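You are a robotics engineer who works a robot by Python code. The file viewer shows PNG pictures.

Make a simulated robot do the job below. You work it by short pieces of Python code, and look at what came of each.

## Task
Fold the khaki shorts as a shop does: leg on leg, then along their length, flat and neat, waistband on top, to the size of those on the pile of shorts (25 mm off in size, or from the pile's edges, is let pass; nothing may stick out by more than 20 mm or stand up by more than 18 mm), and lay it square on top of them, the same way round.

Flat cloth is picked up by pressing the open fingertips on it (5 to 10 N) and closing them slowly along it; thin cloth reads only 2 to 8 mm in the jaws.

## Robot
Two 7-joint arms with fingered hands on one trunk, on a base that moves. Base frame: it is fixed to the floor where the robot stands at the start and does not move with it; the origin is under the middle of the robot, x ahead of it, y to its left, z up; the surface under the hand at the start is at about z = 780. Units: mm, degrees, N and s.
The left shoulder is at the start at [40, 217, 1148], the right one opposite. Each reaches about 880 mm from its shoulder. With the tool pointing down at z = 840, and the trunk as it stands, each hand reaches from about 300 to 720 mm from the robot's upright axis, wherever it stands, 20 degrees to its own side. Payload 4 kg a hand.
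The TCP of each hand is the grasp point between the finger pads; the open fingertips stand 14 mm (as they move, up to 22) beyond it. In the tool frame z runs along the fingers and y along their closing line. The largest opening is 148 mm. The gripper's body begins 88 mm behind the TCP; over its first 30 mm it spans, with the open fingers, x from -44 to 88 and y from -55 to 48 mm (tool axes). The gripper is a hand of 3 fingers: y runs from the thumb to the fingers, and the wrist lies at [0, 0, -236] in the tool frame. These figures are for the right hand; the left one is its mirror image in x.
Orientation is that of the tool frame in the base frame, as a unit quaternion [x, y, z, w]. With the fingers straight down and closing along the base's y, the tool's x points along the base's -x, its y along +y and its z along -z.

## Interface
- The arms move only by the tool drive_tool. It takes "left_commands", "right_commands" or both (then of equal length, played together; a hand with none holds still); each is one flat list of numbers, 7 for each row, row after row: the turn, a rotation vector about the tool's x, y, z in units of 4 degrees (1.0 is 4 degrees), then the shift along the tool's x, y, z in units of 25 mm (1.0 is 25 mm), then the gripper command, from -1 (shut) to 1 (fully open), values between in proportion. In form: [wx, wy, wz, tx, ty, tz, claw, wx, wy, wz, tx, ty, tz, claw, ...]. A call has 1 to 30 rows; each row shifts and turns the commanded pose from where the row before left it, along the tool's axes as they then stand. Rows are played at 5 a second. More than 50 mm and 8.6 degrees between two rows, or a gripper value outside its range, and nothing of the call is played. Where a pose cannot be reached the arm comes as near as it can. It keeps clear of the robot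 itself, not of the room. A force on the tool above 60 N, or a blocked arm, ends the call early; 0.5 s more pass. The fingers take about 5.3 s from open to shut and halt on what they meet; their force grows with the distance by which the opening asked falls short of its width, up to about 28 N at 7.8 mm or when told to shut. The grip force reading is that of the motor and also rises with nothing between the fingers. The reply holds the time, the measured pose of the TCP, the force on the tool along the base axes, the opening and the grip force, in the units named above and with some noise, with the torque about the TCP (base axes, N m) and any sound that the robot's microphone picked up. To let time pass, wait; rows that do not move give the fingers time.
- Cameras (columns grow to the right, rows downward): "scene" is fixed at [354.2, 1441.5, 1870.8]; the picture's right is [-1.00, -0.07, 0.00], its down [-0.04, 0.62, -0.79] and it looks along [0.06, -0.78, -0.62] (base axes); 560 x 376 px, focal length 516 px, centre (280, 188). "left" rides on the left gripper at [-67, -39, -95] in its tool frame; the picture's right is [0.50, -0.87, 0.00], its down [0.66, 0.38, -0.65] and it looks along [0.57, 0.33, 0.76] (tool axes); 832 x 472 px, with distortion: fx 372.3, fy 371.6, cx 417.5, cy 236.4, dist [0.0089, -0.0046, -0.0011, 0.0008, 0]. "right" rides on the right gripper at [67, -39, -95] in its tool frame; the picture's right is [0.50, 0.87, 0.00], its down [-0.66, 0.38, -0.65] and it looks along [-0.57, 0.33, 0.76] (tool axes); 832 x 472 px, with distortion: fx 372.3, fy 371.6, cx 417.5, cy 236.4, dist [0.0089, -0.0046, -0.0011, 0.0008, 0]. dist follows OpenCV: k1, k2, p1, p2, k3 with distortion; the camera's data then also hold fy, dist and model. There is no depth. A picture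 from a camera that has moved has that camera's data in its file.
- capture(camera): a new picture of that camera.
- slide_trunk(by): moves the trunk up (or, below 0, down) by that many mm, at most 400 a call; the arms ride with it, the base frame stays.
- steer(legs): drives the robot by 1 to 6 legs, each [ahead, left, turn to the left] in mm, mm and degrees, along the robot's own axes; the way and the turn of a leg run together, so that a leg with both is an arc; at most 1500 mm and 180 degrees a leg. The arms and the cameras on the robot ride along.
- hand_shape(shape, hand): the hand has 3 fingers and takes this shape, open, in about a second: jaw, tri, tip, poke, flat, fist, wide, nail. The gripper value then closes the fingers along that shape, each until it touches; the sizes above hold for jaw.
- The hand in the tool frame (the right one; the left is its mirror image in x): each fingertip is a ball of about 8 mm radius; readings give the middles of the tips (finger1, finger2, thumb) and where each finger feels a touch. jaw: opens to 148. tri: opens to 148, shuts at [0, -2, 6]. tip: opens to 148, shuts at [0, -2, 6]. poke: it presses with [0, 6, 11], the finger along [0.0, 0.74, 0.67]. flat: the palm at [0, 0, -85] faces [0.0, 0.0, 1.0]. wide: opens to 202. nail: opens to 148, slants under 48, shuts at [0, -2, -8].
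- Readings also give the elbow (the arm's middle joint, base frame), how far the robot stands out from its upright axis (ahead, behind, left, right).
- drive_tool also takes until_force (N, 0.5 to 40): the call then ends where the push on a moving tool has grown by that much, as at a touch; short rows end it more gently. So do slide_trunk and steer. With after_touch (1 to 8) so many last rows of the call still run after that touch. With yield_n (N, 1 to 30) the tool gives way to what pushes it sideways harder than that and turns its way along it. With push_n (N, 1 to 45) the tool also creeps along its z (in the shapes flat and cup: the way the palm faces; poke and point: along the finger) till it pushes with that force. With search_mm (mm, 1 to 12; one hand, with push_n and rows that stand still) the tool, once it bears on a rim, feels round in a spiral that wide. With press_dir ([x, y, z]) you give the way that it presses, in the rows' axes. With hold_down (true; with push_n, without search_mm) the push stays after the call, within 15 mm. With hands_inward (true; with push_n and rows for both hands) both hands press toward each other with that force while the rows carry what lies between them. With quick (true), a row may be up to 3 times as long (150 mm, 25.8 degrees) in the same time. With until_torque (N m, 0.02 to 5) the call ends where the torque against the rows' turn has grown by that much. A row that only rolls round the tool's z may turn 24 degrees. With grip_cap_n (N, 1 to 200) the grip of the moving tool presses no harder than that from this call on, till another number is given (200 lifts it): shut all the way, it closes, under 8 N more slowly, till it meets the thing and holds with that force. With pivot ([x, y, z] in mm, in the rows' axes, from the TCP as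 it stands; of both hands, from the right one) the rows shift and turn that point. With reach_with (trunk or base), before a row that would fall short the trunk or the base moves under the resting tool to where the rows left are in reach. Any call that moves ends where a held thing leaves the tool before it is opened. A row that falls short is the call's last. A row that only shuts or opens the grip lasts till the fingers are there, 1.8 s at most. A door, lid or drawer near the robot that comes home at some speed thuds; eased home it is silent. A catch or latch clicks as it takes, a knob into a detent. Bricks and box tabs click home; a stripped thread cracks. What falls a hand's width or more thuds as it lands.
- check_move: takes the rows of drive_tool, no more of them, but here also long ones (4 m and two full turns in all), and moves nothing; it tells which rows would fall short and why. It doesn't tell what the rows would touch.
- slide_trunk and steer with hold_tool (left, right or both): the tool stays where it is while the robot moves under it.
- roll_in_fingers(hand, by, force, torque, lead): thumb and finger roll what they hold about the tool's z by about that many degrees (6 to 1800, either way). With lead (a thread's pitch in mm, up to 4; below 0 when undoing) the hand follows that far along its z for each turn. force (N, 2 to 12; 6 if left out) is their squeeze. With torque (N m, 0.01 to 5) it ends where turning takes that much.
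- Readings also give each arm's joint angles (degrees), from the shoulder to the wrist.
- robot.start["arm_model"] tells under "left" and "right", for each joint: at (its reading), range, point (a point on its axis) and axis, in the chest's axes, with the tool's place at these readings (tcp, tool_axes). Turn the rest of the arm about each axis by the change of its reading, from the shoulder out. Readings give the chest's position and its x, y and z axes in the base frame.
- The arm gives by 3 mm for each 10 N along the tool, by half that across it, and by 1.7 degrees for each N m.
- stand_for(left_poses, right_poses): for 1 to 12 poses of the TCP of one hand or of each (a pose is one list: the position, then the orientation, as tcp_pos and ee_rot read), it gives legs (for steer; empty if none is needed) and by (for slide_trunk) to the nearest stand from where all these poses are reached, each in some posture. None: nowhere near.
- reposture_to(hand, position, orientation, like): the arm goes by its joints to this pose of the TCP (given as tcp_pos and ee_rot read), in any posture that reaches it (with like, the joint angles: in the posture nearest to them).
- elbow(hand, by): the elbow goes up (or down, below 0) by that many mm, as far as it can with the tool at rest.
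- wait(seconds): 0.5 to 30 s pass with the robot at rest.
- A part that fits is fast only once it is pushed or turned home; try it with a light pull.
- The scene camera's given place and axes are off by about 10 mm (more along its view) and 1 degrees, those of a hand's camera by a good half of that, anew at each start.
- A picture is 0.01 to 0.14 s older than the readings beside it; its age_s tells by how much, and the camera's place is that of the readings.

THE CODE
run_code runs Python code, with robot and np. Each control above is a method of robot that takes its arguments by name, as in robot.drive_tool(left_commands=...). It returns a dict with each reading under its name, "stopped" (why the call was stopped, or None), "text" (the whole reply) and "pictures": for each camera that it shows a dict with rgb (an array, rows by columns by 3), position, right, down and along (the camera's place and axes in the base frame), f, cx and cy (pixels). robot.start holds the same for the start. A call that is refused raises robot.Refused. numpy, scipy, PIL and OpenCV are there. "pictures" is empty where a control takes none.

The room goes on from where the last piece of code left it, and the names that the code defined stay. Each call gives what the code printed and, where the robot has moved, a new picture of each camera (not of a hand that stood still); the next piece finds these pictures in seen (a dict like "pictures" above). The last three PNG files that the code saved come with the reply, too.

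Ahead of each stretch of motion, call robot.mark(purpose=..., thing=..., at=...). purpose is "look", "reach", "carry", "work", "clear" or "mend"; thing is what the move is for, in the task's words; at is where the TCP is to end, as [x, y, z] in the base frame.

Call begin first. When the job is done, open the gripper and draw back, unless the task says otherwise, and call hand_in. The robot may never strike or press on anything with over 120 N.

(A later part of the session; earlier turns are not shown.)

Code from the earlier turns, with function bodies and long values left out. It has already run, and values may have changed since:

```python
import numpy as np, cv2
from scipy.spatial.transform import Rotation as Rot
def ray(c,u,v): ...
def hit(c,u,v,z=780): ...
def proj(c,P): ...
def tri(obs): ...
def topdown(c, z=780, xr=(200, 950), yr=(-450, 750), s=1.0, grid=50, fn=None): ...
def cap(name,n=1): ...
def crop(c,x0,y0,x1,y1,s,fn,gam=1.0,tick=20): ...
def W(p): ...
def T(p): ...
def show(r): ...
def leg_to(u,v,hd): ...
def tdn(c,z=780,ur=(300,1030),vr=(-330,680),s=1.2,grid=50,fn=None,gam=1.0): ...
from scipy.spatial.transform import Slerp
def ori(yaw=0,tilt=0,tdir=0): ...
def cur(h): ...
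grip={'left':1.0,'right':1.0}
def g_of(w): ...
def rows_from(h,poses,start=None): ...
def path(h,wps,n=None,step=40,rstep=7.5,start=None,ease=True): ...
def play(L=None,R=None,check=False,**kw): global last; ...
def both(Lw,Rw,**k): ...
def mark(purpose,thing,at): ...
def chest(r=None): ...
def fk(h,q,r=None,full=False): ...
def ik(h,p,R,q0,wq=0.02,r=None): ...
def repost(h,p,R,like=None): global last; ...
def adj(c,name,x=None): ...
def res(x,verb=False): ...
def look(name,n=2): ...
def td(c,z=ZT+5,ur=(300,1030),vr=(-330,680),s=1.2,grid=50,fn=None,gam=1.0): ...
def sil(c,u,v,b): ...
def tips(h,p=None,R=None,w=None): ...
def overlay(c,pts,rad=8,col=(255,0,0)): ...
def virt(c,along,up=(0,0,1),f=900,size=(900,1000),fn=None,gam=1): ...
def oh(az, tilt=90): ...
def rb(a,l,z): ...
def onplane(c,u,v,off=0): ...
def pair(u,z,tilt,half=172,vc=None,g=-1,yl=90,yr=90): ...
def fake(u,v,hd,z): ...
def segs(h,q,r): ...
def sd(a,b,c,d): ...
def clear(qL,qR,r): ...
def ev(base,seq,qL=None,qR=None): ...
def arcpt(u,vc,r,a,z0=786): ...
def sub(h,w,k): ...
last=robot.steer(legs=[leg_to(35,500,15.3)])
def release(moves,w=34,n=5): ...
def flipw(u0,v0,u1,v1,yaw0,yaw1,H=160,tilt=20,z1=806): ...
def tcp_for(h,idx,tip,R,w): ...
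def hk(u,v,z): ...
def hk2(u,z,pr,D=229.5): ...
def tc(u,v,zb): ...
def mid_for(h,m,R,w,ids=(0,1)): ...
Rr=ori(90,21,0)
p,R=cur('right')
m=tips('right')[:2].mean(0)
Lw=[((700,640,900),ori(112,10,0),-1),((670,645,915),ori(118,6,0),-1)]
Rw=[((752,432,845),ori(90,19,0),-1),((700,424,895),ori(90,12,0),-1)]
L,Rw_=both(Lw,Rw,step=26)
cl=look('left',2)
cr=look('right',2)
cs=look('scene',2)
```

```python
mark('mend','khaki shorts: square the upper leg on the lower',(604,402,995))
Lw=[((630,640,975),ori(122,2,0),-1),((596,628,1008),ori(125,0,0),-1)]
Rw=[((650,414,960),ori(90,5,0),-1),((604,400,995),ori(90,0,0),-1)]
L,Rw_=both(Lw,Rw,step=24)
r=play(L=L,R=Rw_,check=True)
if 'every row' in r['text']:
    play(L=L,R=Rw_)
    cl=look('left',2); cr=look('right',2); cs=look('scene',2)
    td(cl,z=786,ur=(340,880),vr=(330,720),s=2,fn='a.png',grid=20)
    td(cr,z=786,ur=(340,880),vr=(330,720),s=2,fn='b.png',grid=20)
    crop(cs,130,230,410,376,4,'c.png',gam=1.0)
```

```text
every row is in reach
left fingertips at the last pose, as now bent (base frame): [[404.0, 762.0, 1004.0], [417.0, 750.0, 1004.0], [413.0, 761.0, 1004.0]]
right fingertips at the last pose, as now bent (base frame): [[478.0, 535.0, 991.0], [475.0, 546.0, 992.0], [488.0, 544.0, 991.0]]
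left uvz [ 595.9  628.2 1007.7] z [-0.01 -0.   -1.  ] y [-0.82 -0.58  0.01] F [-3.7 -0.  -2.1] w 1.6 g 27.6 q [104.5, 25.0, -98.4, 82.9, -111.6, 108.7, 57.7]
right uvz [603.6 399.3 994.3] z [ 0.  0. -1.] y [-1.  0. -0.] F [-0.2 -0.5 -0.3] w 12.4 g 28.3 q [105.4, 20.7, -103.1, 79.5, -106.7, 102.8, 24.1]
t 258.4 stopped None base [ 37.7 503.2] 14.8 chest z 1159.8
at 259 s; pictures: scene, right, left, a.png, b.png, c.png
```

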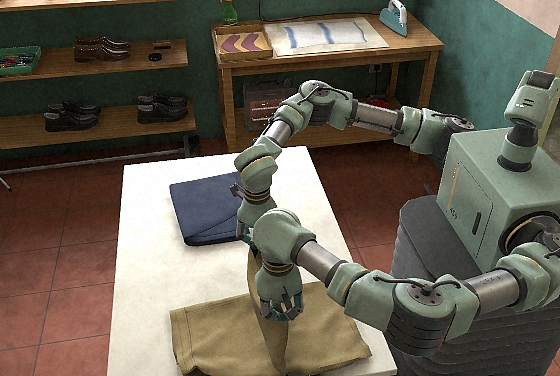

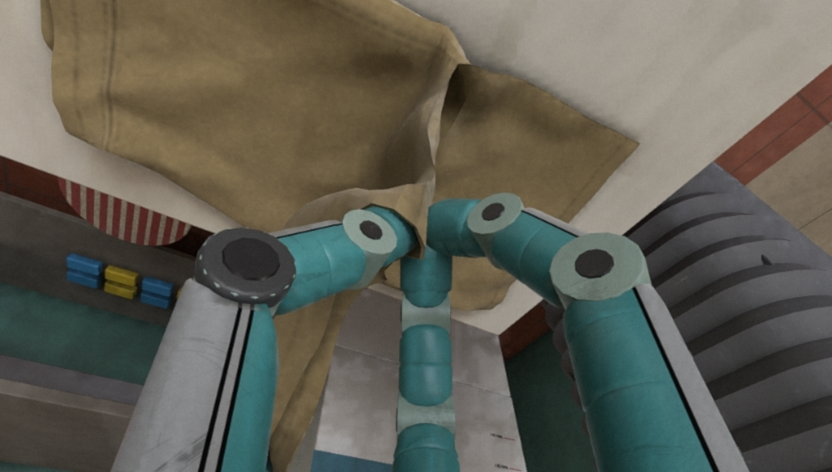

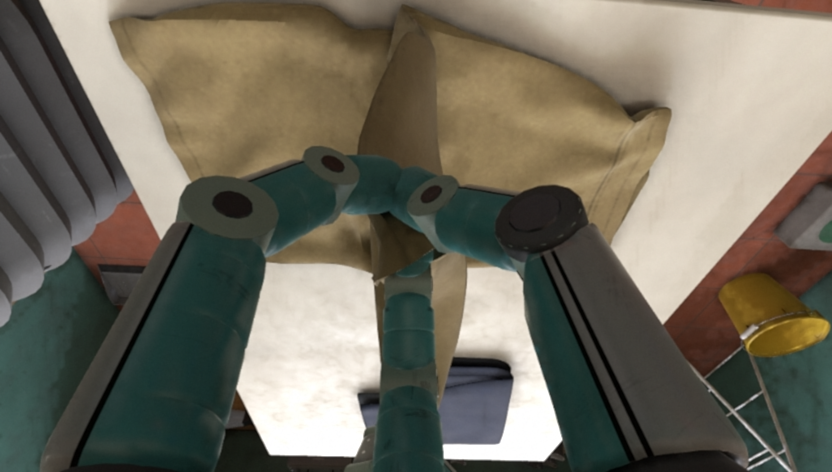

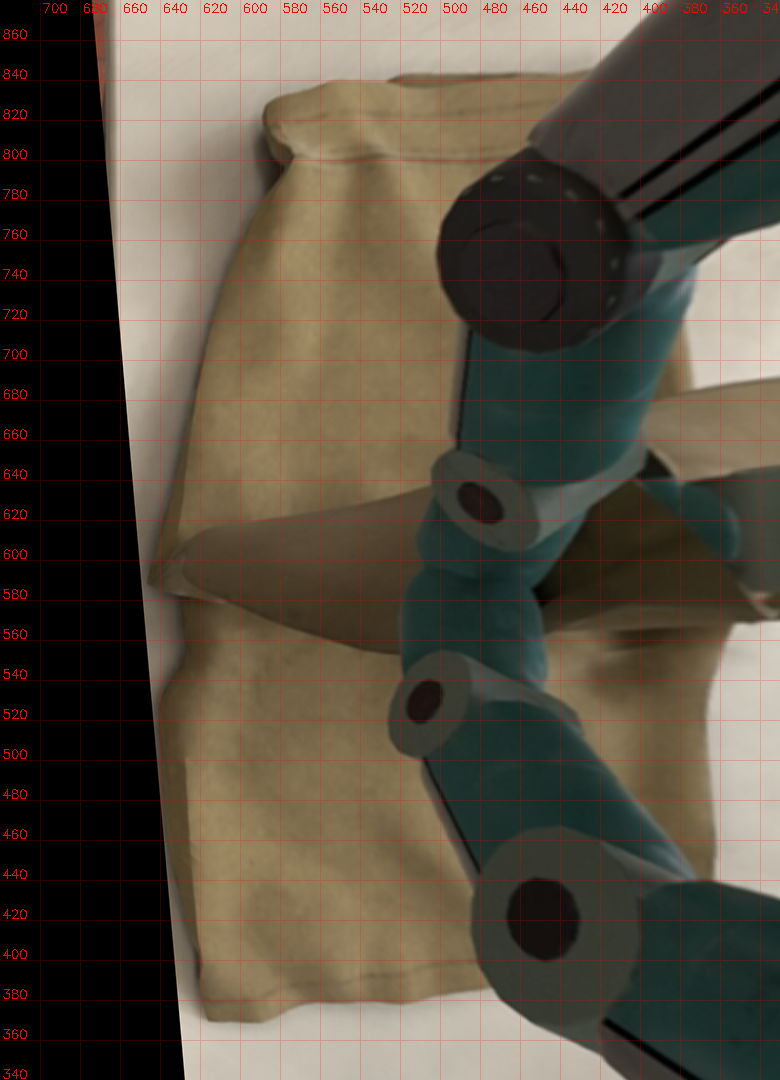

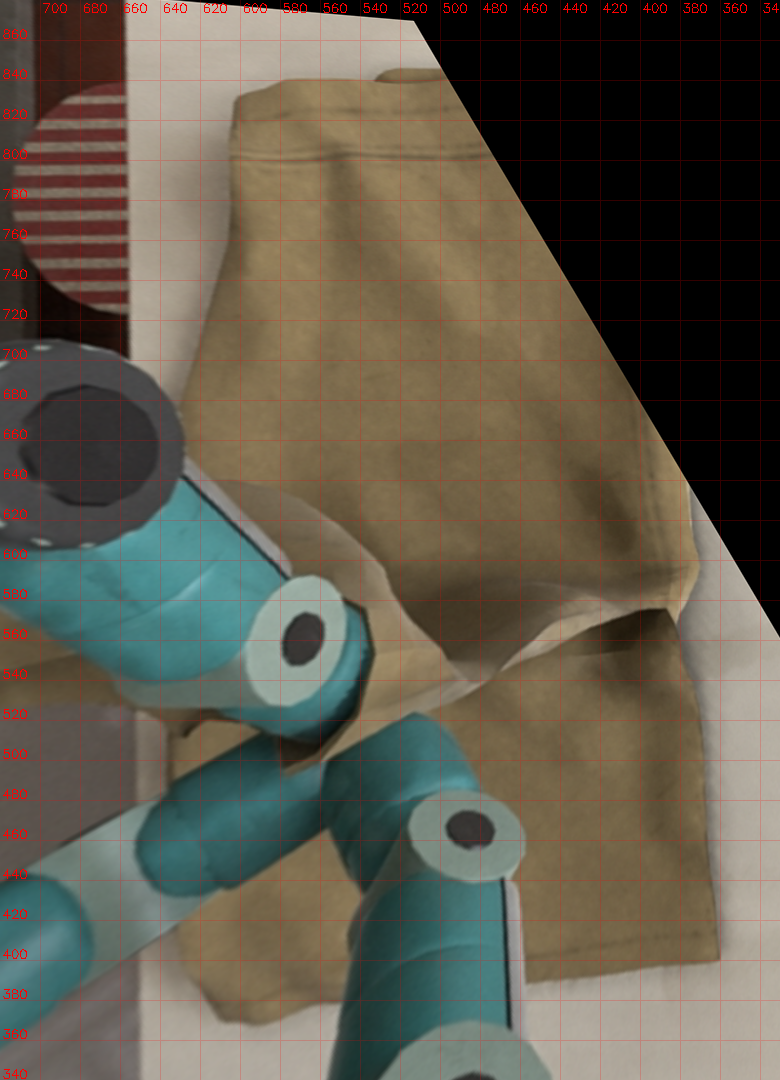

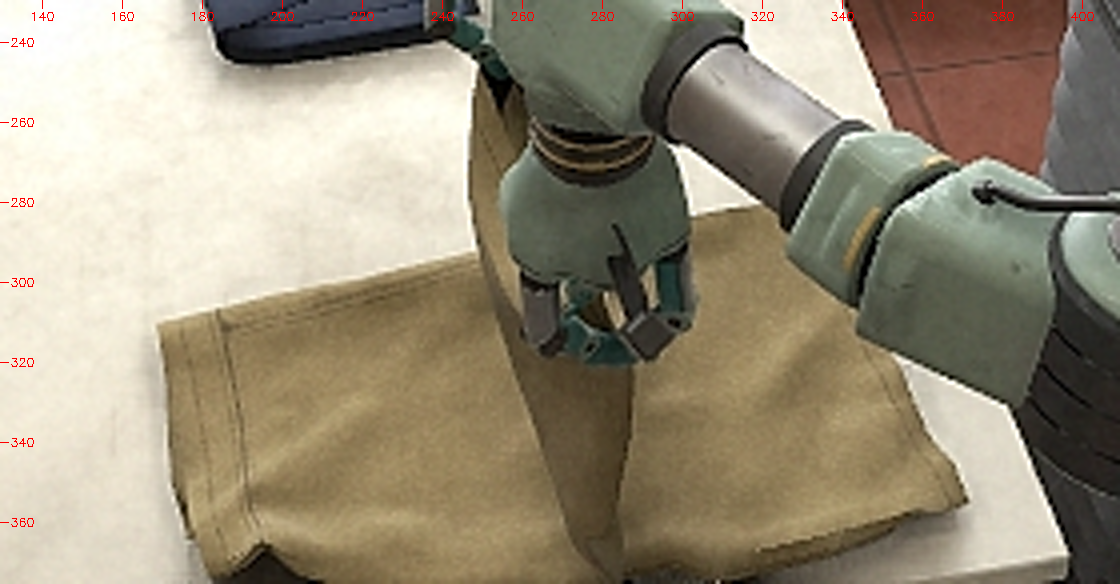

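```python
mark('mend','khaki shorts: square the upper leg on the lower',(578,384,958))
Lw=[((592,603,1012),ori(128,0,0),-1),((572,602,990),ori(132,0,0),-1),((552,612,958),ori(136,0,0),-1)]
Rw=[((602,373,1002),ori(90,0,0),-1),((590,372,985),ori(90,0,0),-1),((576,382,958),ori(90,0,0),-1)]
L,Rw_=sub('left',Lw,3),sub('right',Rw,3)
r=play(L=L,R=Rw_,check=True)
if 'every row' in r['text']:
    play(L=L,R=Rw_)
    cl=look('left',2); cr=look('right',2); cs=look('scene',2)
    td(cl,z=786,ur=(340,880),vr=(330,720),s=2,fn='a.png',grid=20)
    td(cr,z=786,ur=(340,880),vr=(330,720),s=2,fn='b.png',grid=20)
    td(cs,z=786,ur=(340,880),vr=(330,720),s=2,fn='c.png',grid=20)
```

```text
every row is in reach
left fingertips at the last pose, as now bent (base frame): [[365.0, 734.0, 954.0], [381.0, 724.0, 954.0], [375.0, 734.0, 954.0]]
right fingertips at the last pose, as now bent (base frame): [[455.0, 511.0, 955.0], [453.0, 522.0, 956.0], [466.0, 520.0, 955.0]]
left uvz [552.  611.8 958.2] z [ 0.    0.01 -1.  ] y [-0.7  -0.71 -0.01] F [-4.2 -0.3 -2.3] w 1.6 g 27.6 q [98.6, 27.1, -96.2, 96.1, -116.4, 105.4, 81.2]
right uvz [575.9 381.4 958.3] z [ 0.  0. -1.] y [-1. -0. -0.] F [-0.4 -0.6  0. ] w 12.4 g 28.0 q [102.4, 25.9, -103.1, 89.6, -109.2, 99.0, 30.9]
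t 260.9 stopped None base [ 37.7 503.2] 14.8 chest z 1159.8
at 261 s; pictures: scene, right, left, a.png, b.png, c.png
```

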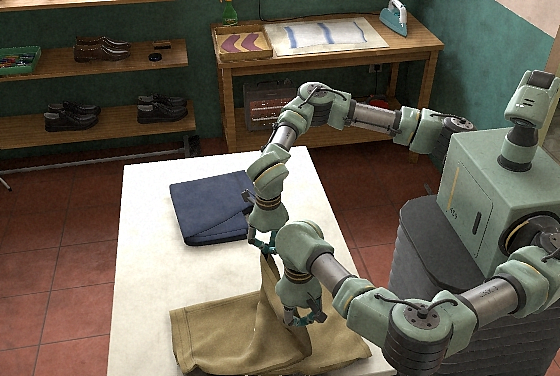

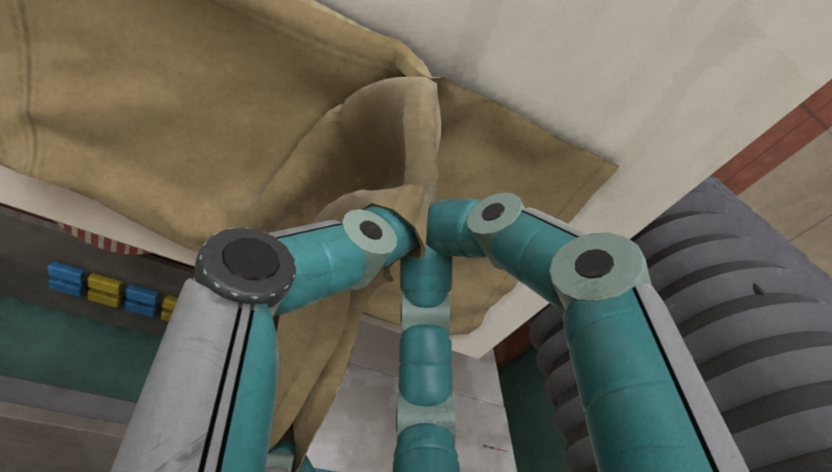

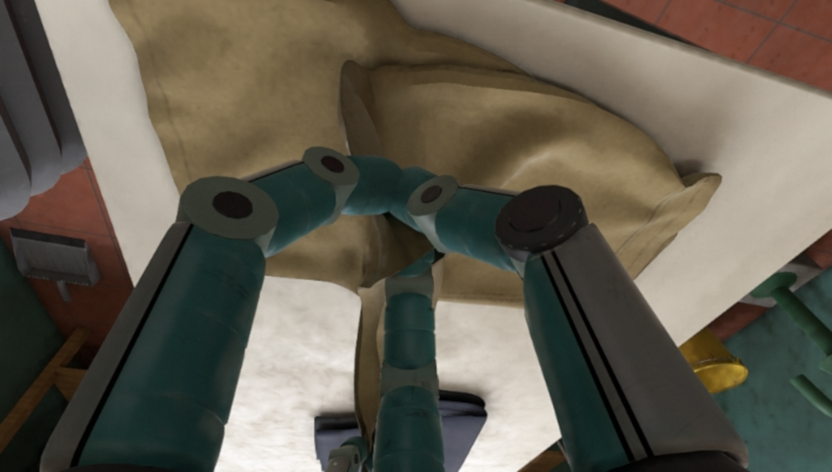

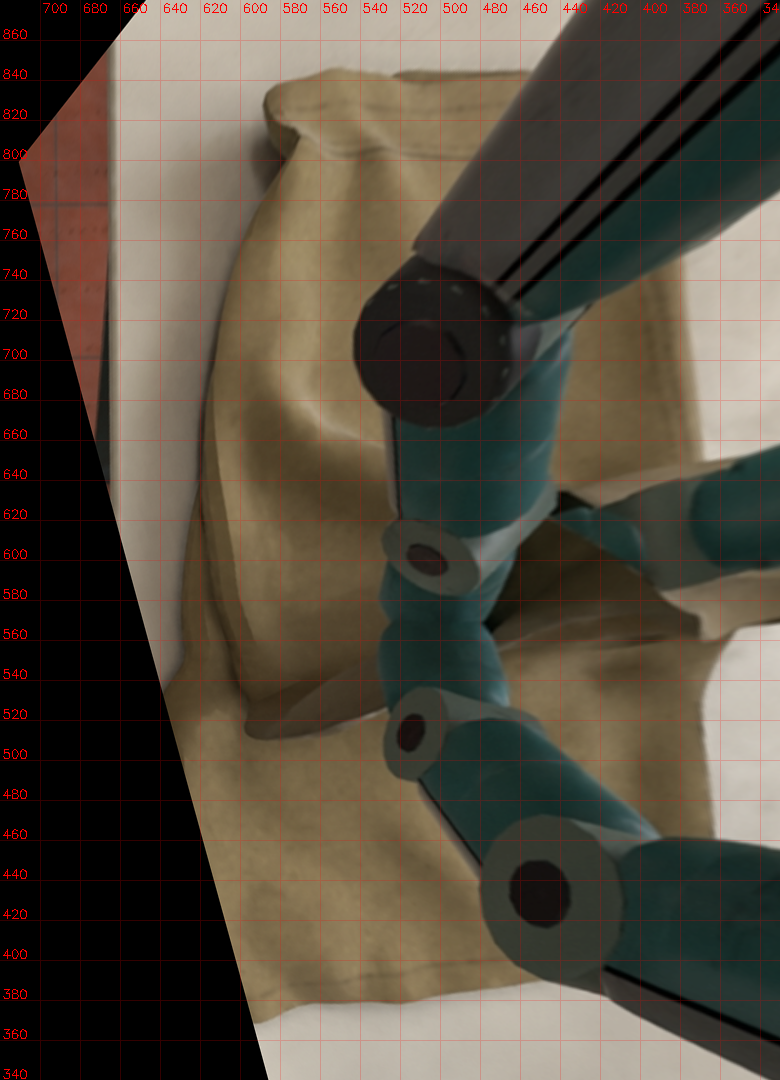

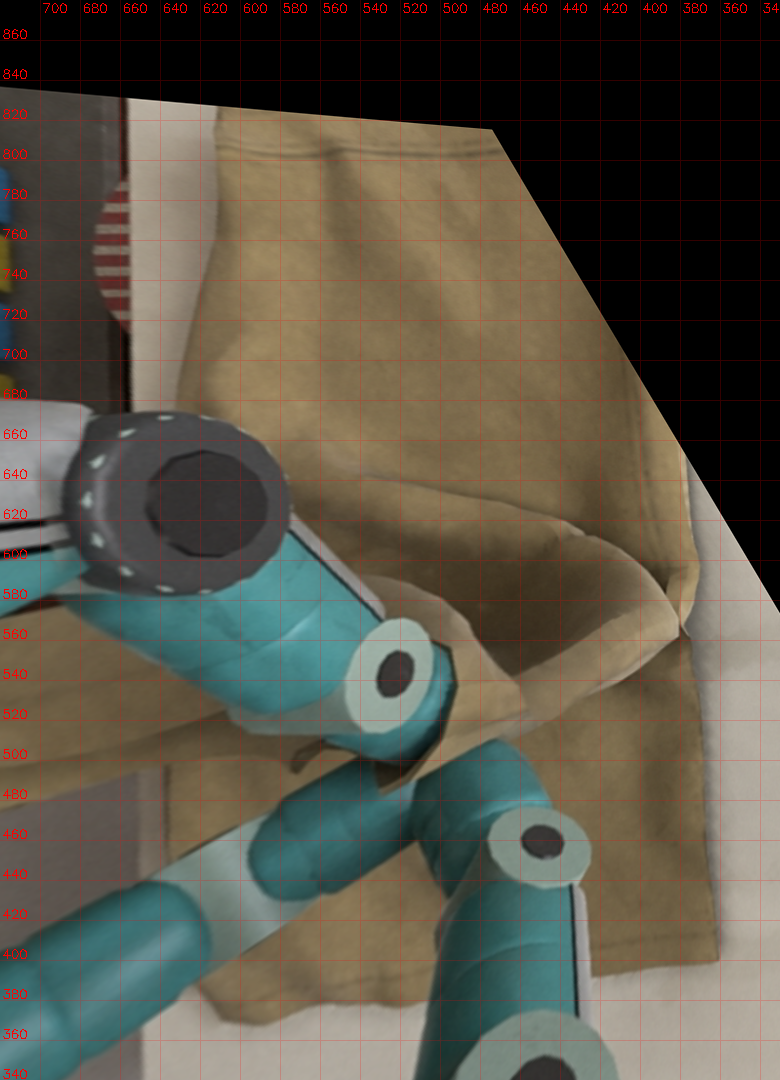

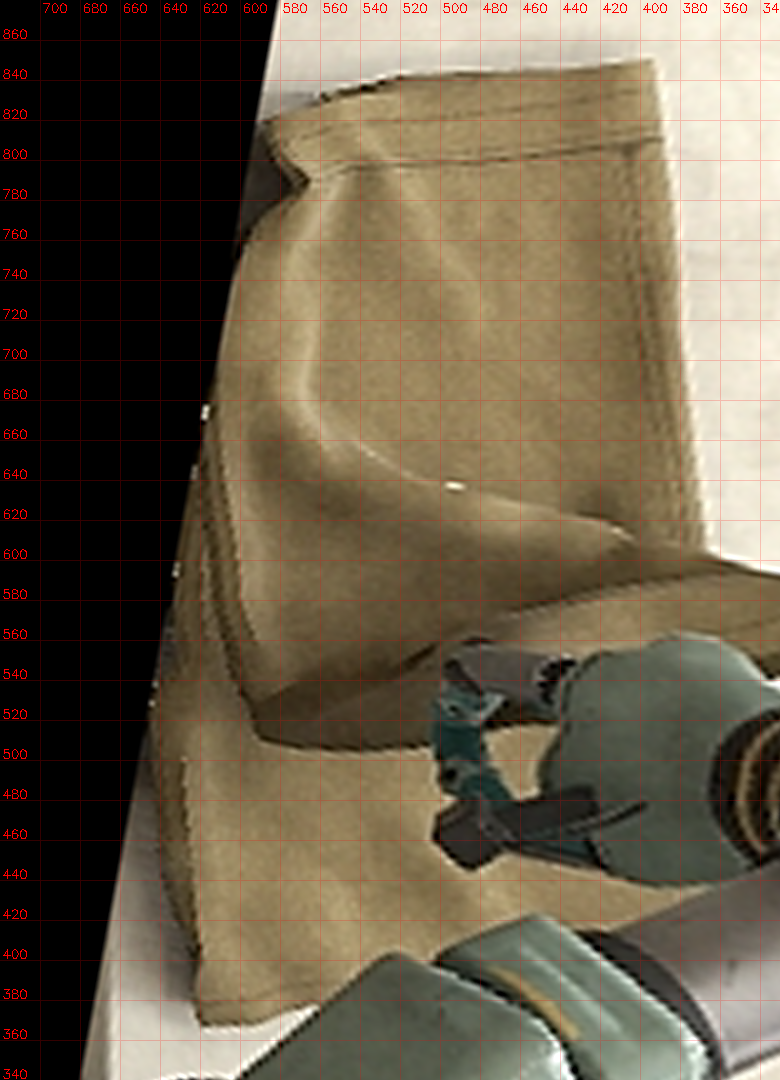

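```python
mark('mend','khaki shorts: square the upper leg on the lower',(590,402,995))
Lw=[((566,624,990),ori(136,0,0),-1),((574,636,1010),ori(136,0,0),-1)]
Rw=[((584,393,982),ori(90,0,0),-1),((588,404,998),ori(90,0,0),-1)]
L,Rw_=sub('left',Lw,3),sub('right',Rw,3)
play(L=L,R=Rw_)
cl=look('left',2); cr=look('right',2); cs=look('scene',2)
td(cl,z=786,ur=(340,880),vr=(330,720),s=2,fn='a.png',grid=20)
td(cr,z=786,ur=(340,880),vr=(330,720),s=2,fn='b.png',grid=20)
td(cs,z=786,ur=(340,880),vr=(330,720),s=2,fn='c.png',grid=20)
```

```text
left uvz [ 572.9  636.6 1010.2] z [-0. -0. -1.] y [-0.69 -0.72  0.  ] F [-4.   0.1 -2.5] w 1.6 g 27.8 q [104.5, 28.5, -96.6, 90.0, -112.8, 109.6, 72.0]
right uvz [587.8 404.3 997.5] z [ 0.  0. -1.] y [-1.  0. -0.] F [-0.6 -0.7 -0.6] w 12.4 g 28.0 q [106.0, 21.5, -102.4, 83.6, -106.7, 102.8, 27.3]
t 262.8 stopped None base [ 37.7 503.2] 14.8 chest z 1159.8
at 263 s; pictures: scene, right, left, a.png, b.png, c.png
```

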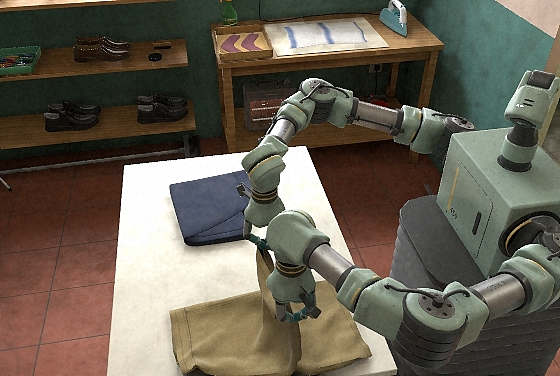

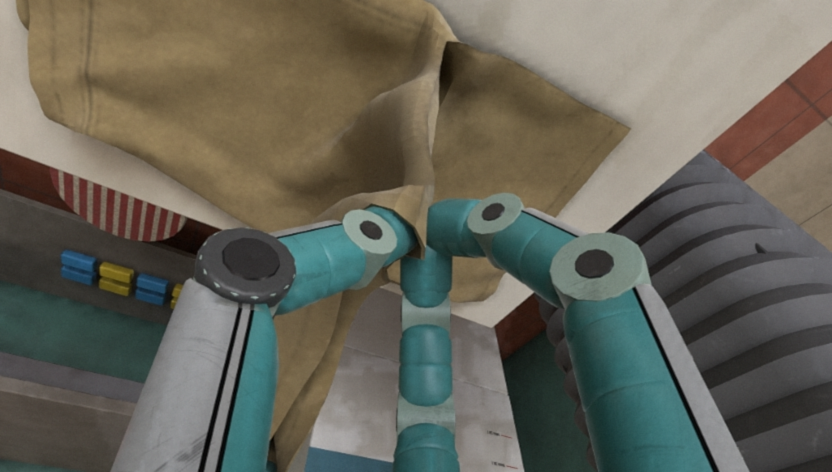

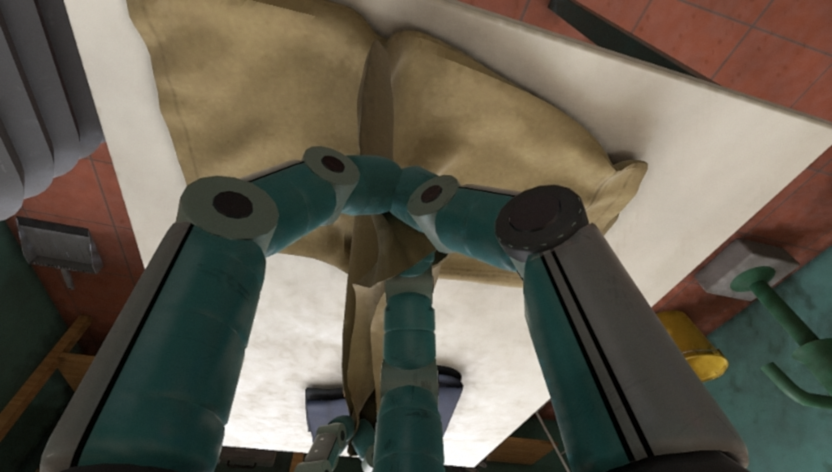

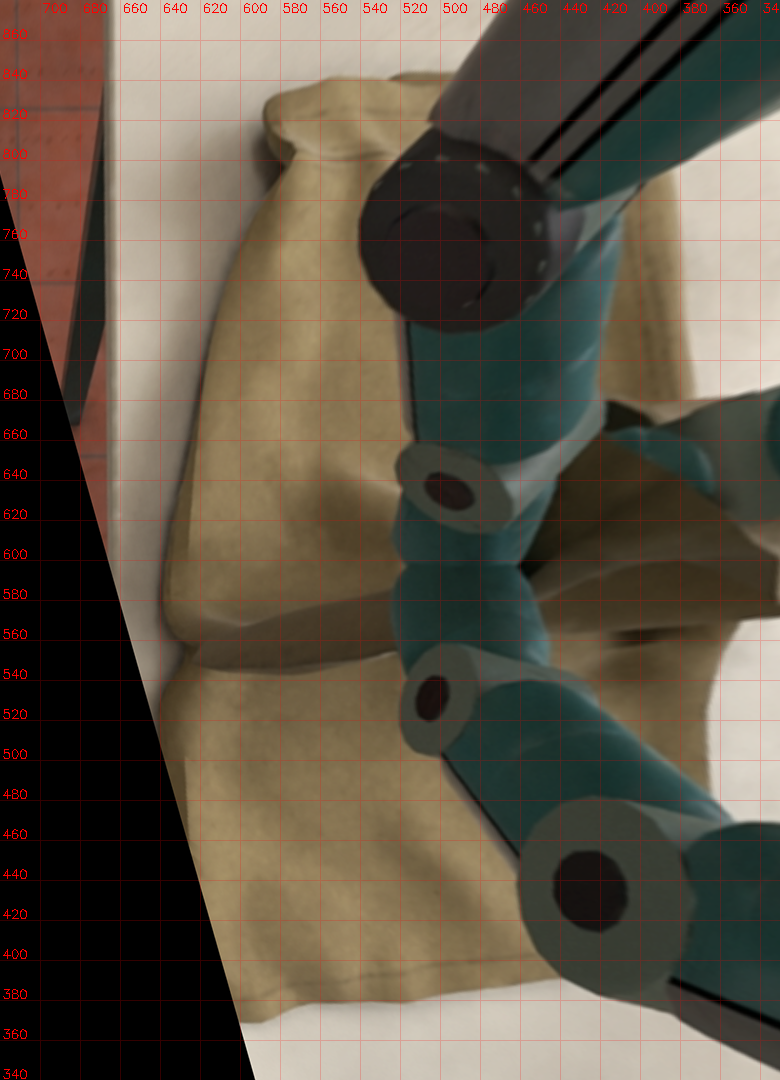

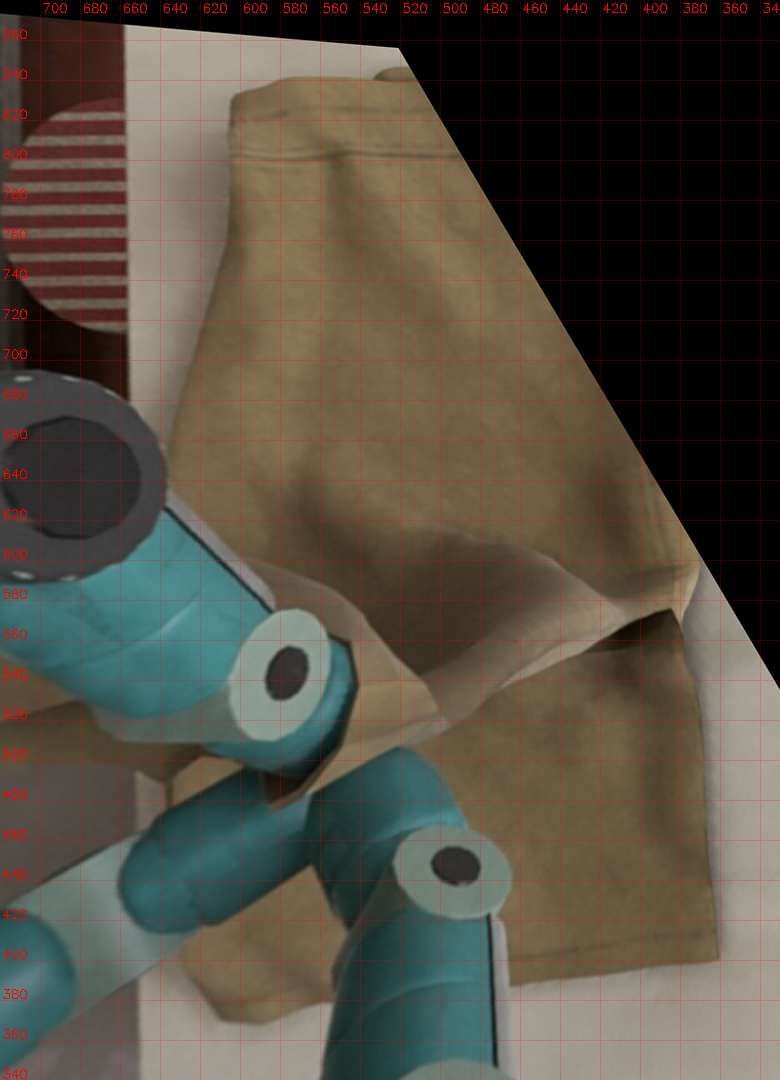

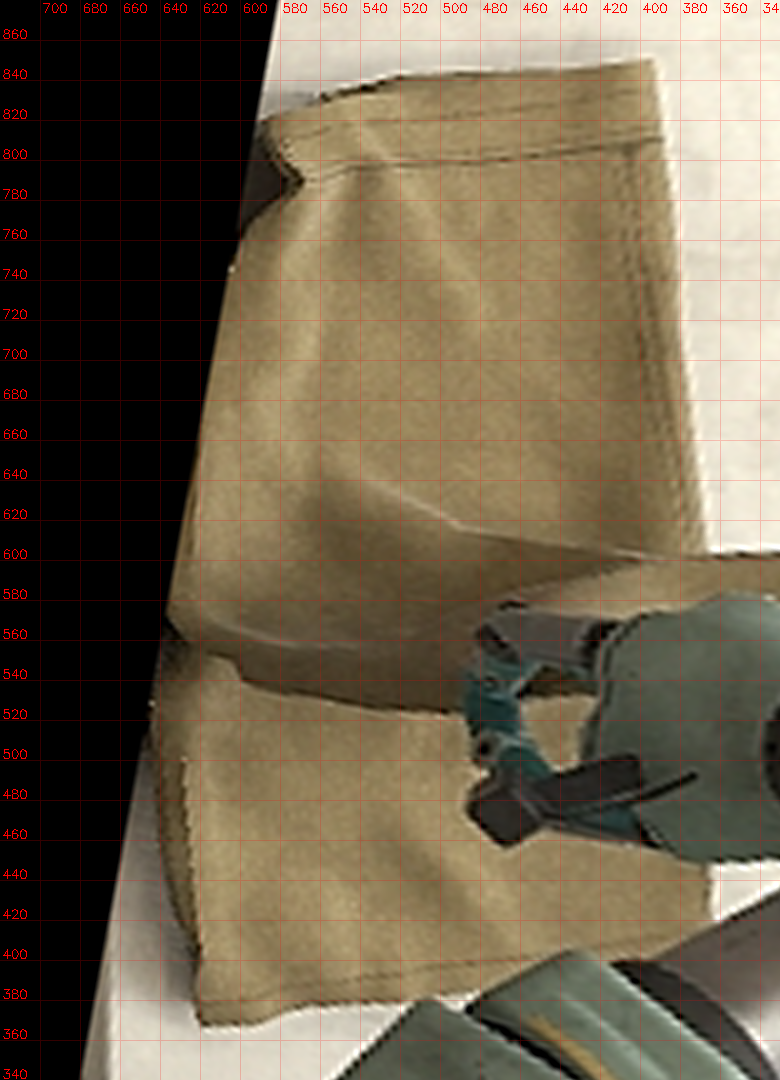

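```python
mark('work','khaki shorts: fold the inner leg over',(738,420,812))
Lw=[((556,638,972),ori(142,0,0),-1),((618,643,954),ori(155,0,0),-1),((678,649,912),ori(170,4,0),-1),((712,653,858),ori(182,8,0),-1),((722,654,812),ori(192,10,0),-1)]
Rw=[((578,404,962),ori(90,0,0),-1),((636,410,948),ori(90,2,0),-1),((694,415,908),ori(90,7,0),-1),((727,419,856),ori(90,12,0),-1),((738,421,813),ori(90,14,0),-1)]
L,Rw_=sub('left',Lw,3),sub('right',Rw,3)
r=play(L=L,R=Rw_,check=True)
if 'every row' in r['text']:
    play(L=L,R=Rw_)
    cl=look('left',2); cr=look('right',2); cs=look('scene',2)
    td(cl,z=795,ur=(480,880),vr=(330,720),s=2.4,fn='a.png',grid=20)
    td(cr,z=795,ur=(480,880),vr=(330,720),s=2.4,fn='b.png',grid=20)
    td(cs,z=795,ur=(340,880),vr=(330,720),s=2,fn='c.png',grid=20)
```

```text
every row is in reach
left fingertips at the last pose, as now bent (base frame): [[525.0, 811.0, 807.0], [541.0, 819.0, 810.0], [530.0, 820.0, 808.0]]
right fingertips at the last pose, as now bent (base frame): [[602.0, 591.0, 809.0], [600.0, 602.0, 810.0], [612.0, 600.0, 812.0]]
left uvz [723.9 654.1 811.9] z [ 0.18 -0.   -0.98] y [ 0.21 -0.98  0.04] F [-3.8 -0.9 -2.1] w 1.4 g 27.7 q [79.8, 15.5, -91.3, 49.7, -126.0, 85.6, 113.7]
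right uvz [738.2 421.  812.6] z [ 0.25 -0.   -0.97] y [-0.97 -0.   -0.25] F [-0.1  0.5  0.6] w 12.4 g 28.5 q [83.5, 5.0, -103.8, 42.3, -114.7, 75.7, 18.8]
t 267.7 stopped None base [ 37.7 503.2] 14.8 chest z 1159.8
at 268 s; pictures: scene, right, left, a.png, b.png, c.png
```

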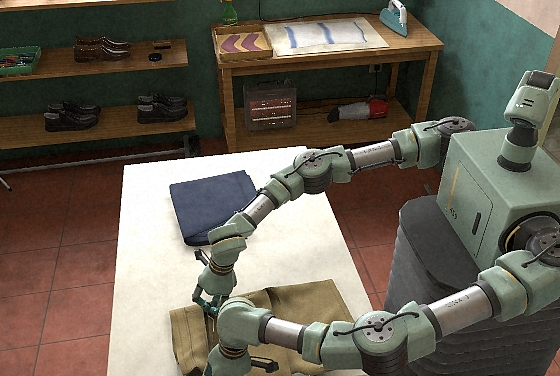

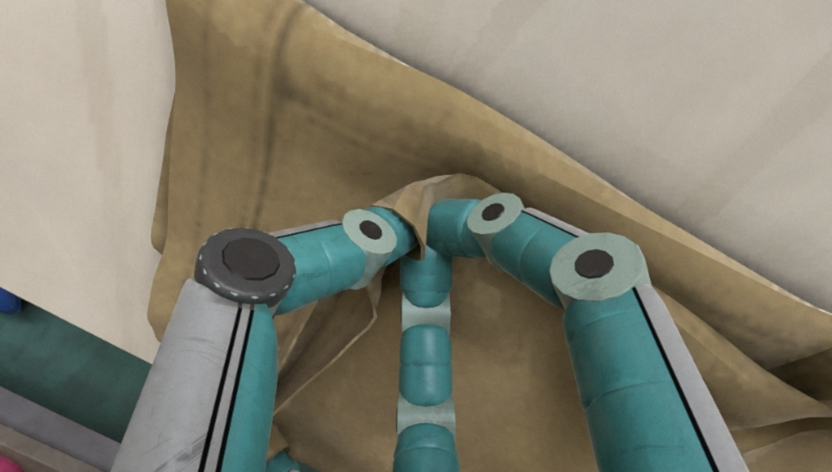

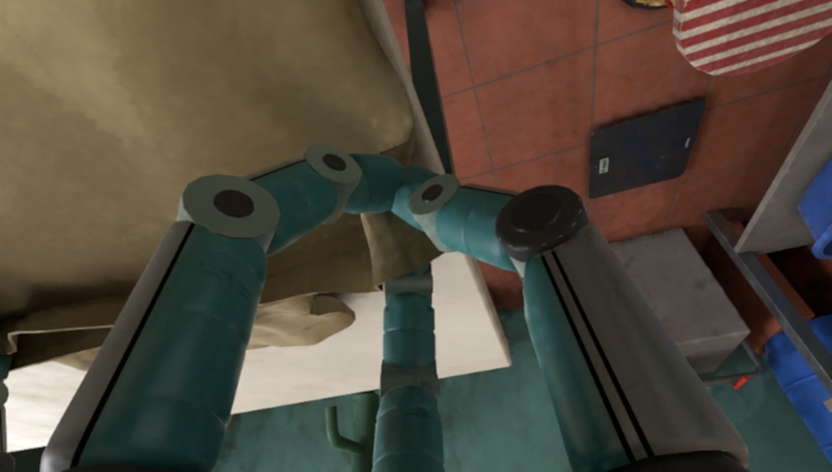

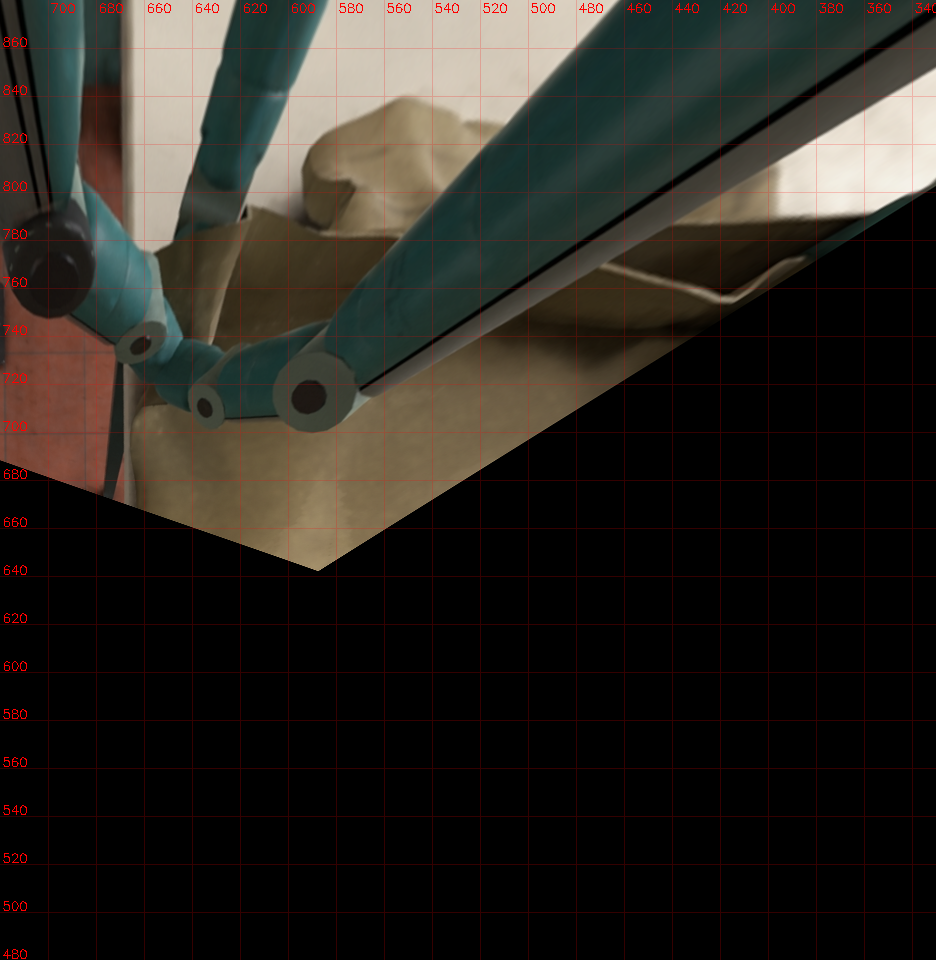

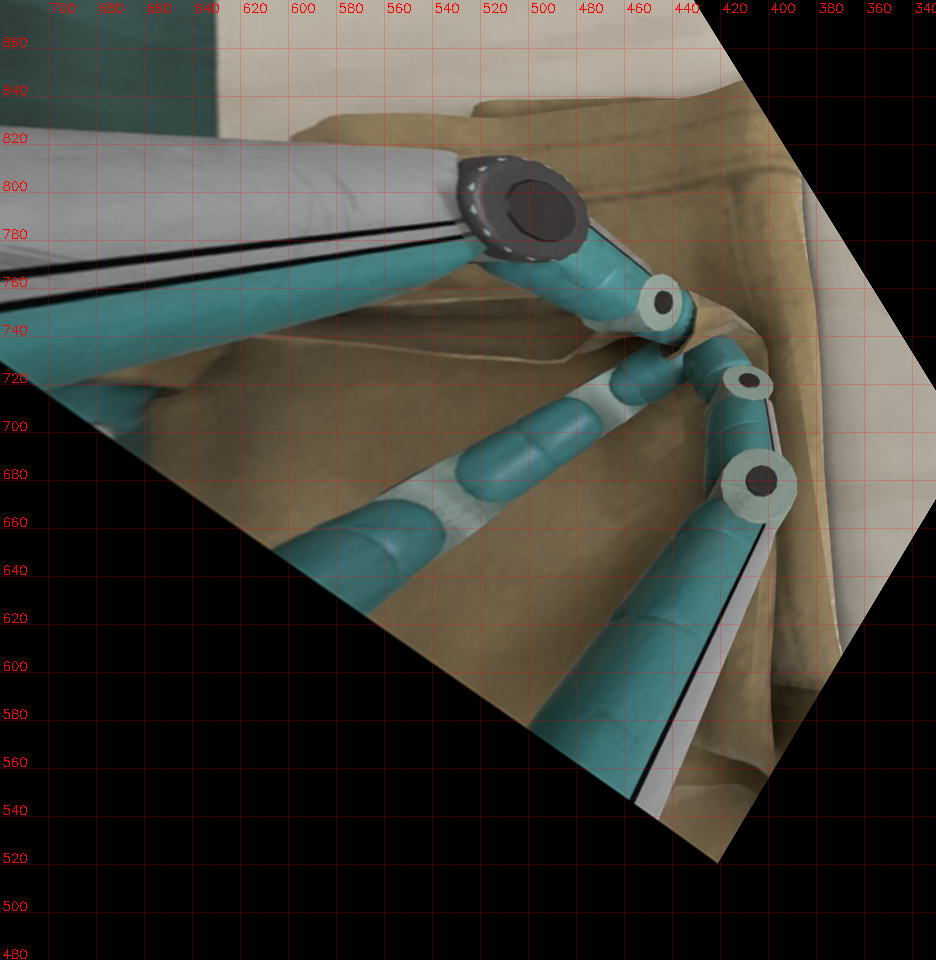

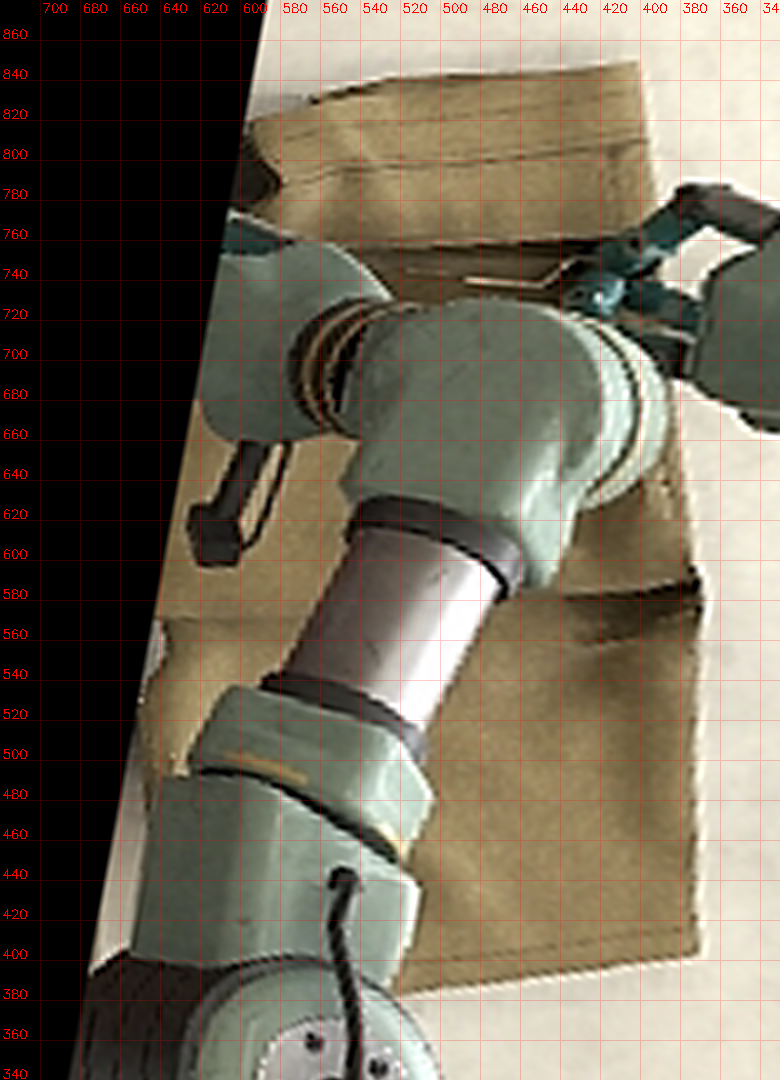

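```python
Rl=ori(200,10,0)
t1=tips('left')[1]; print(tips('left').round())
L=[]
pl,Rl0=cur('left')
sl=Slerp([0,1],Rot.concatenate([Rl0,Rl]))
for i,w in enumerate(np.linspace(0,40,8)[1:]):
    s=(i+1)/7; Ri=sl(s)
    L.append((tcp_for('left',1,t1+np.array([0,-4*s,-4*s]),Ri,w),Ri,g_of(w)))
a0=tips('left',L[-1][0],Rl,40)[0]; print('anchor',a0.round())
a0[2]=788
L+= [(tcp_for('left',0,a0,Rl,40),Rl,g_of(40))]*2
m=tips('right')[:2].mean(0); Rr=ori(90,14,0); Rr2=ori(90,20,0)
Rw=[(mid_for('right',m+np.array([2*i,0,0.4*i]),Rr,w),Rr,g_of(w)) for i,w in zip(range(1,6),(6,12,18,23,23))]
grip['right']=g_of(23)
Rw+=path('right',[(mid_for('right',m+np.array([36,0,4]),Rr2,23),Rr2,g_of(23))],n=4,start=Rw[-1][:2])
mark('clear','khaki shorts: inner leg',L[-1][0])
r=play(L=L,R=Rw,check=True)
if 'every row' in r['text']:
    play(L=L,R=Rw)
    print(tips('left').round())
    cl=look('left',2); cr=look('right',2)
```

```text
[[717. 648. 807.]
 [736. 650. 809.]
 [724. 655. 806.]]
anchor [691. 630. 798.]
every row is in reach
left fingertips at the last pose, as now bent (base frame): [[511.0, 804.0, 792.0], [527.0, 813.0, 795.0], [515.0, 813.0, 792.0]]
right fingertips at the last pose, as now bent (base frame): [[641.0, 601.0, 818.0], [638.0, 612.0, 819.0], [651.0, 610.0, 822.0]]
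left uvz [707.1 650.8 798.4] z [ 0.18 -0.   -0.98] y [ 0.35 -0.94  0.06] F [-4.3 -0.2  1.4] w 40.2 g 0.0 q [78.0, 17.7, -90.7, 56.0, -128.9, 85.7, 126.7]
right uvz [779.6 421.4 821.7] z [ 0.34 -0.   -0.94] y [-0.94 -0.01 -0.34] F [-0.2 -0.1  0. ] w 23.2 g 0.1 q [81.8, -2.2, -101.9, 24.2, -112.5, 70.8, 9.9]
t 270.0 stopped None base [ 37.7 503.1] 14.8 chest z 1159.9
[[691. 629. 790.]
 [735. 646. 798.]
 [698. 677. 791.]]
at 270 s; pictures: scene, right, left
```

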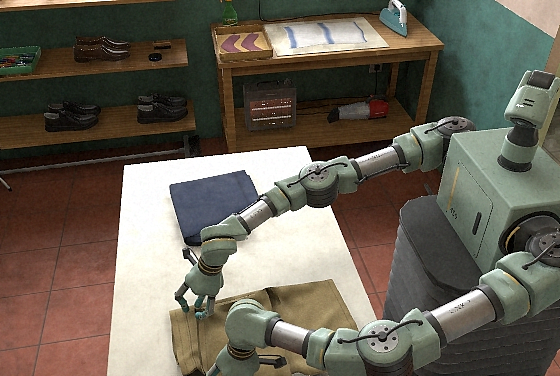

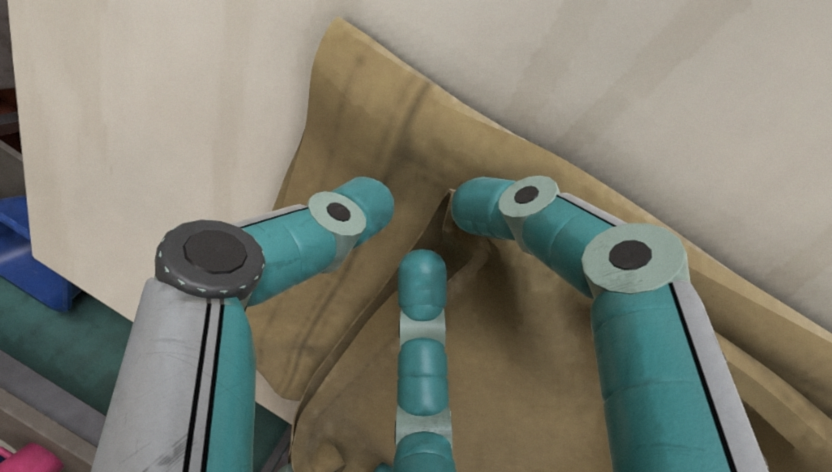

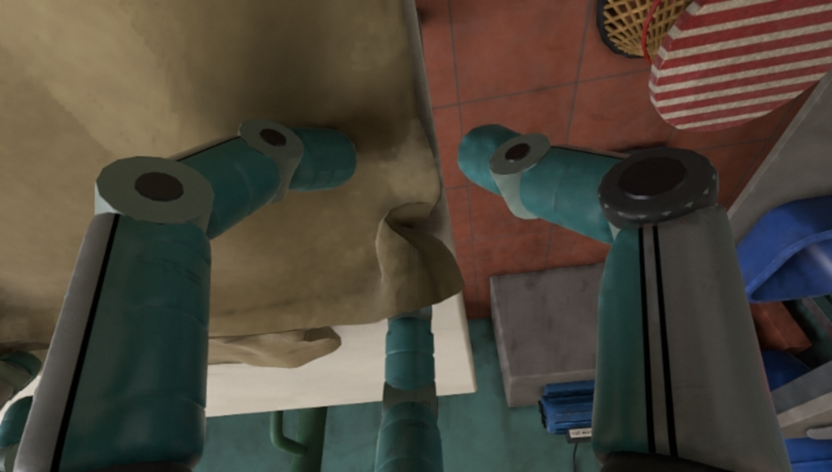

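```python
a0=np.array([691,629.5,787.5])
L=[(tcp_for('left',0,a0,Rl,w),Rl,g_of(w)) for w in np.linspace(40,106,14)[1:]]
Rw=path('right',[((770,418,875),ori(90,17,0),g_of(30)),((600,400,900),ori(90,0,0),g_of(44)),((470,392,885),ori(90,0,0),g_of(50))],n=13)
mark('clear','khaki shorts: inner leg',L[-1][0])
r=play(L=L,R=Rw,check=True)
if 'every row' in r['text']:
    play(L=L,R=Rw)
    print(tips('left').round())
    cl=look('left',2); cr=look('right',2); cs=look('scene',2)
    td(cs,z=795,ur=(340,880),vr=(330,720),s=2,fn='c.png',grid=20)
    td(cr,z=783,ur=(340,700),vr=(330,680),s=2.6,fn='b.png',grid=20)
```

```text
every row is in reach
left fingertips at the last pose, as now bent (base frame): [[519.0, 817.0, 791.0], [557.0, 843.0, 798.0], [514.0, 864.0, 791.0]]
right fingertips at the last pose, as now bent (base frame): [[345.0, 482.0, 878.0], [337.0, 515.0, 878.0], [370.0, 506.0, 878.0]]
left uvz [728.3 673.5 801.9] z [ 0.17 -0.01 -0.99] y [ 0.33 -0.94  0.06] F [-4.8 -1.2  3.6] w 106.9 g 0.1 q [78.4, 15.7, -89.7, 45.2, -125.3, 84.8, 116.7]
right uvz [468.4 393.  884.8] z [ 0.  0. -1.] y [-1.  0. -0.] F [-0.5 -0.9  0. ] w 49.1 g 0.0 q [94.4, 30.6, -103.2, 115.4, -119.6, 93.6, 56.4]
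t 274.2 stopped None base [ 37.7 503.1] 14.8 chest z 1160.1
[[690. 627. 790.]
 [788. 663. 806.]
 [709. 731. 792.]]
at 274 s; pictures: scene, right, left, c.png, b.png
```

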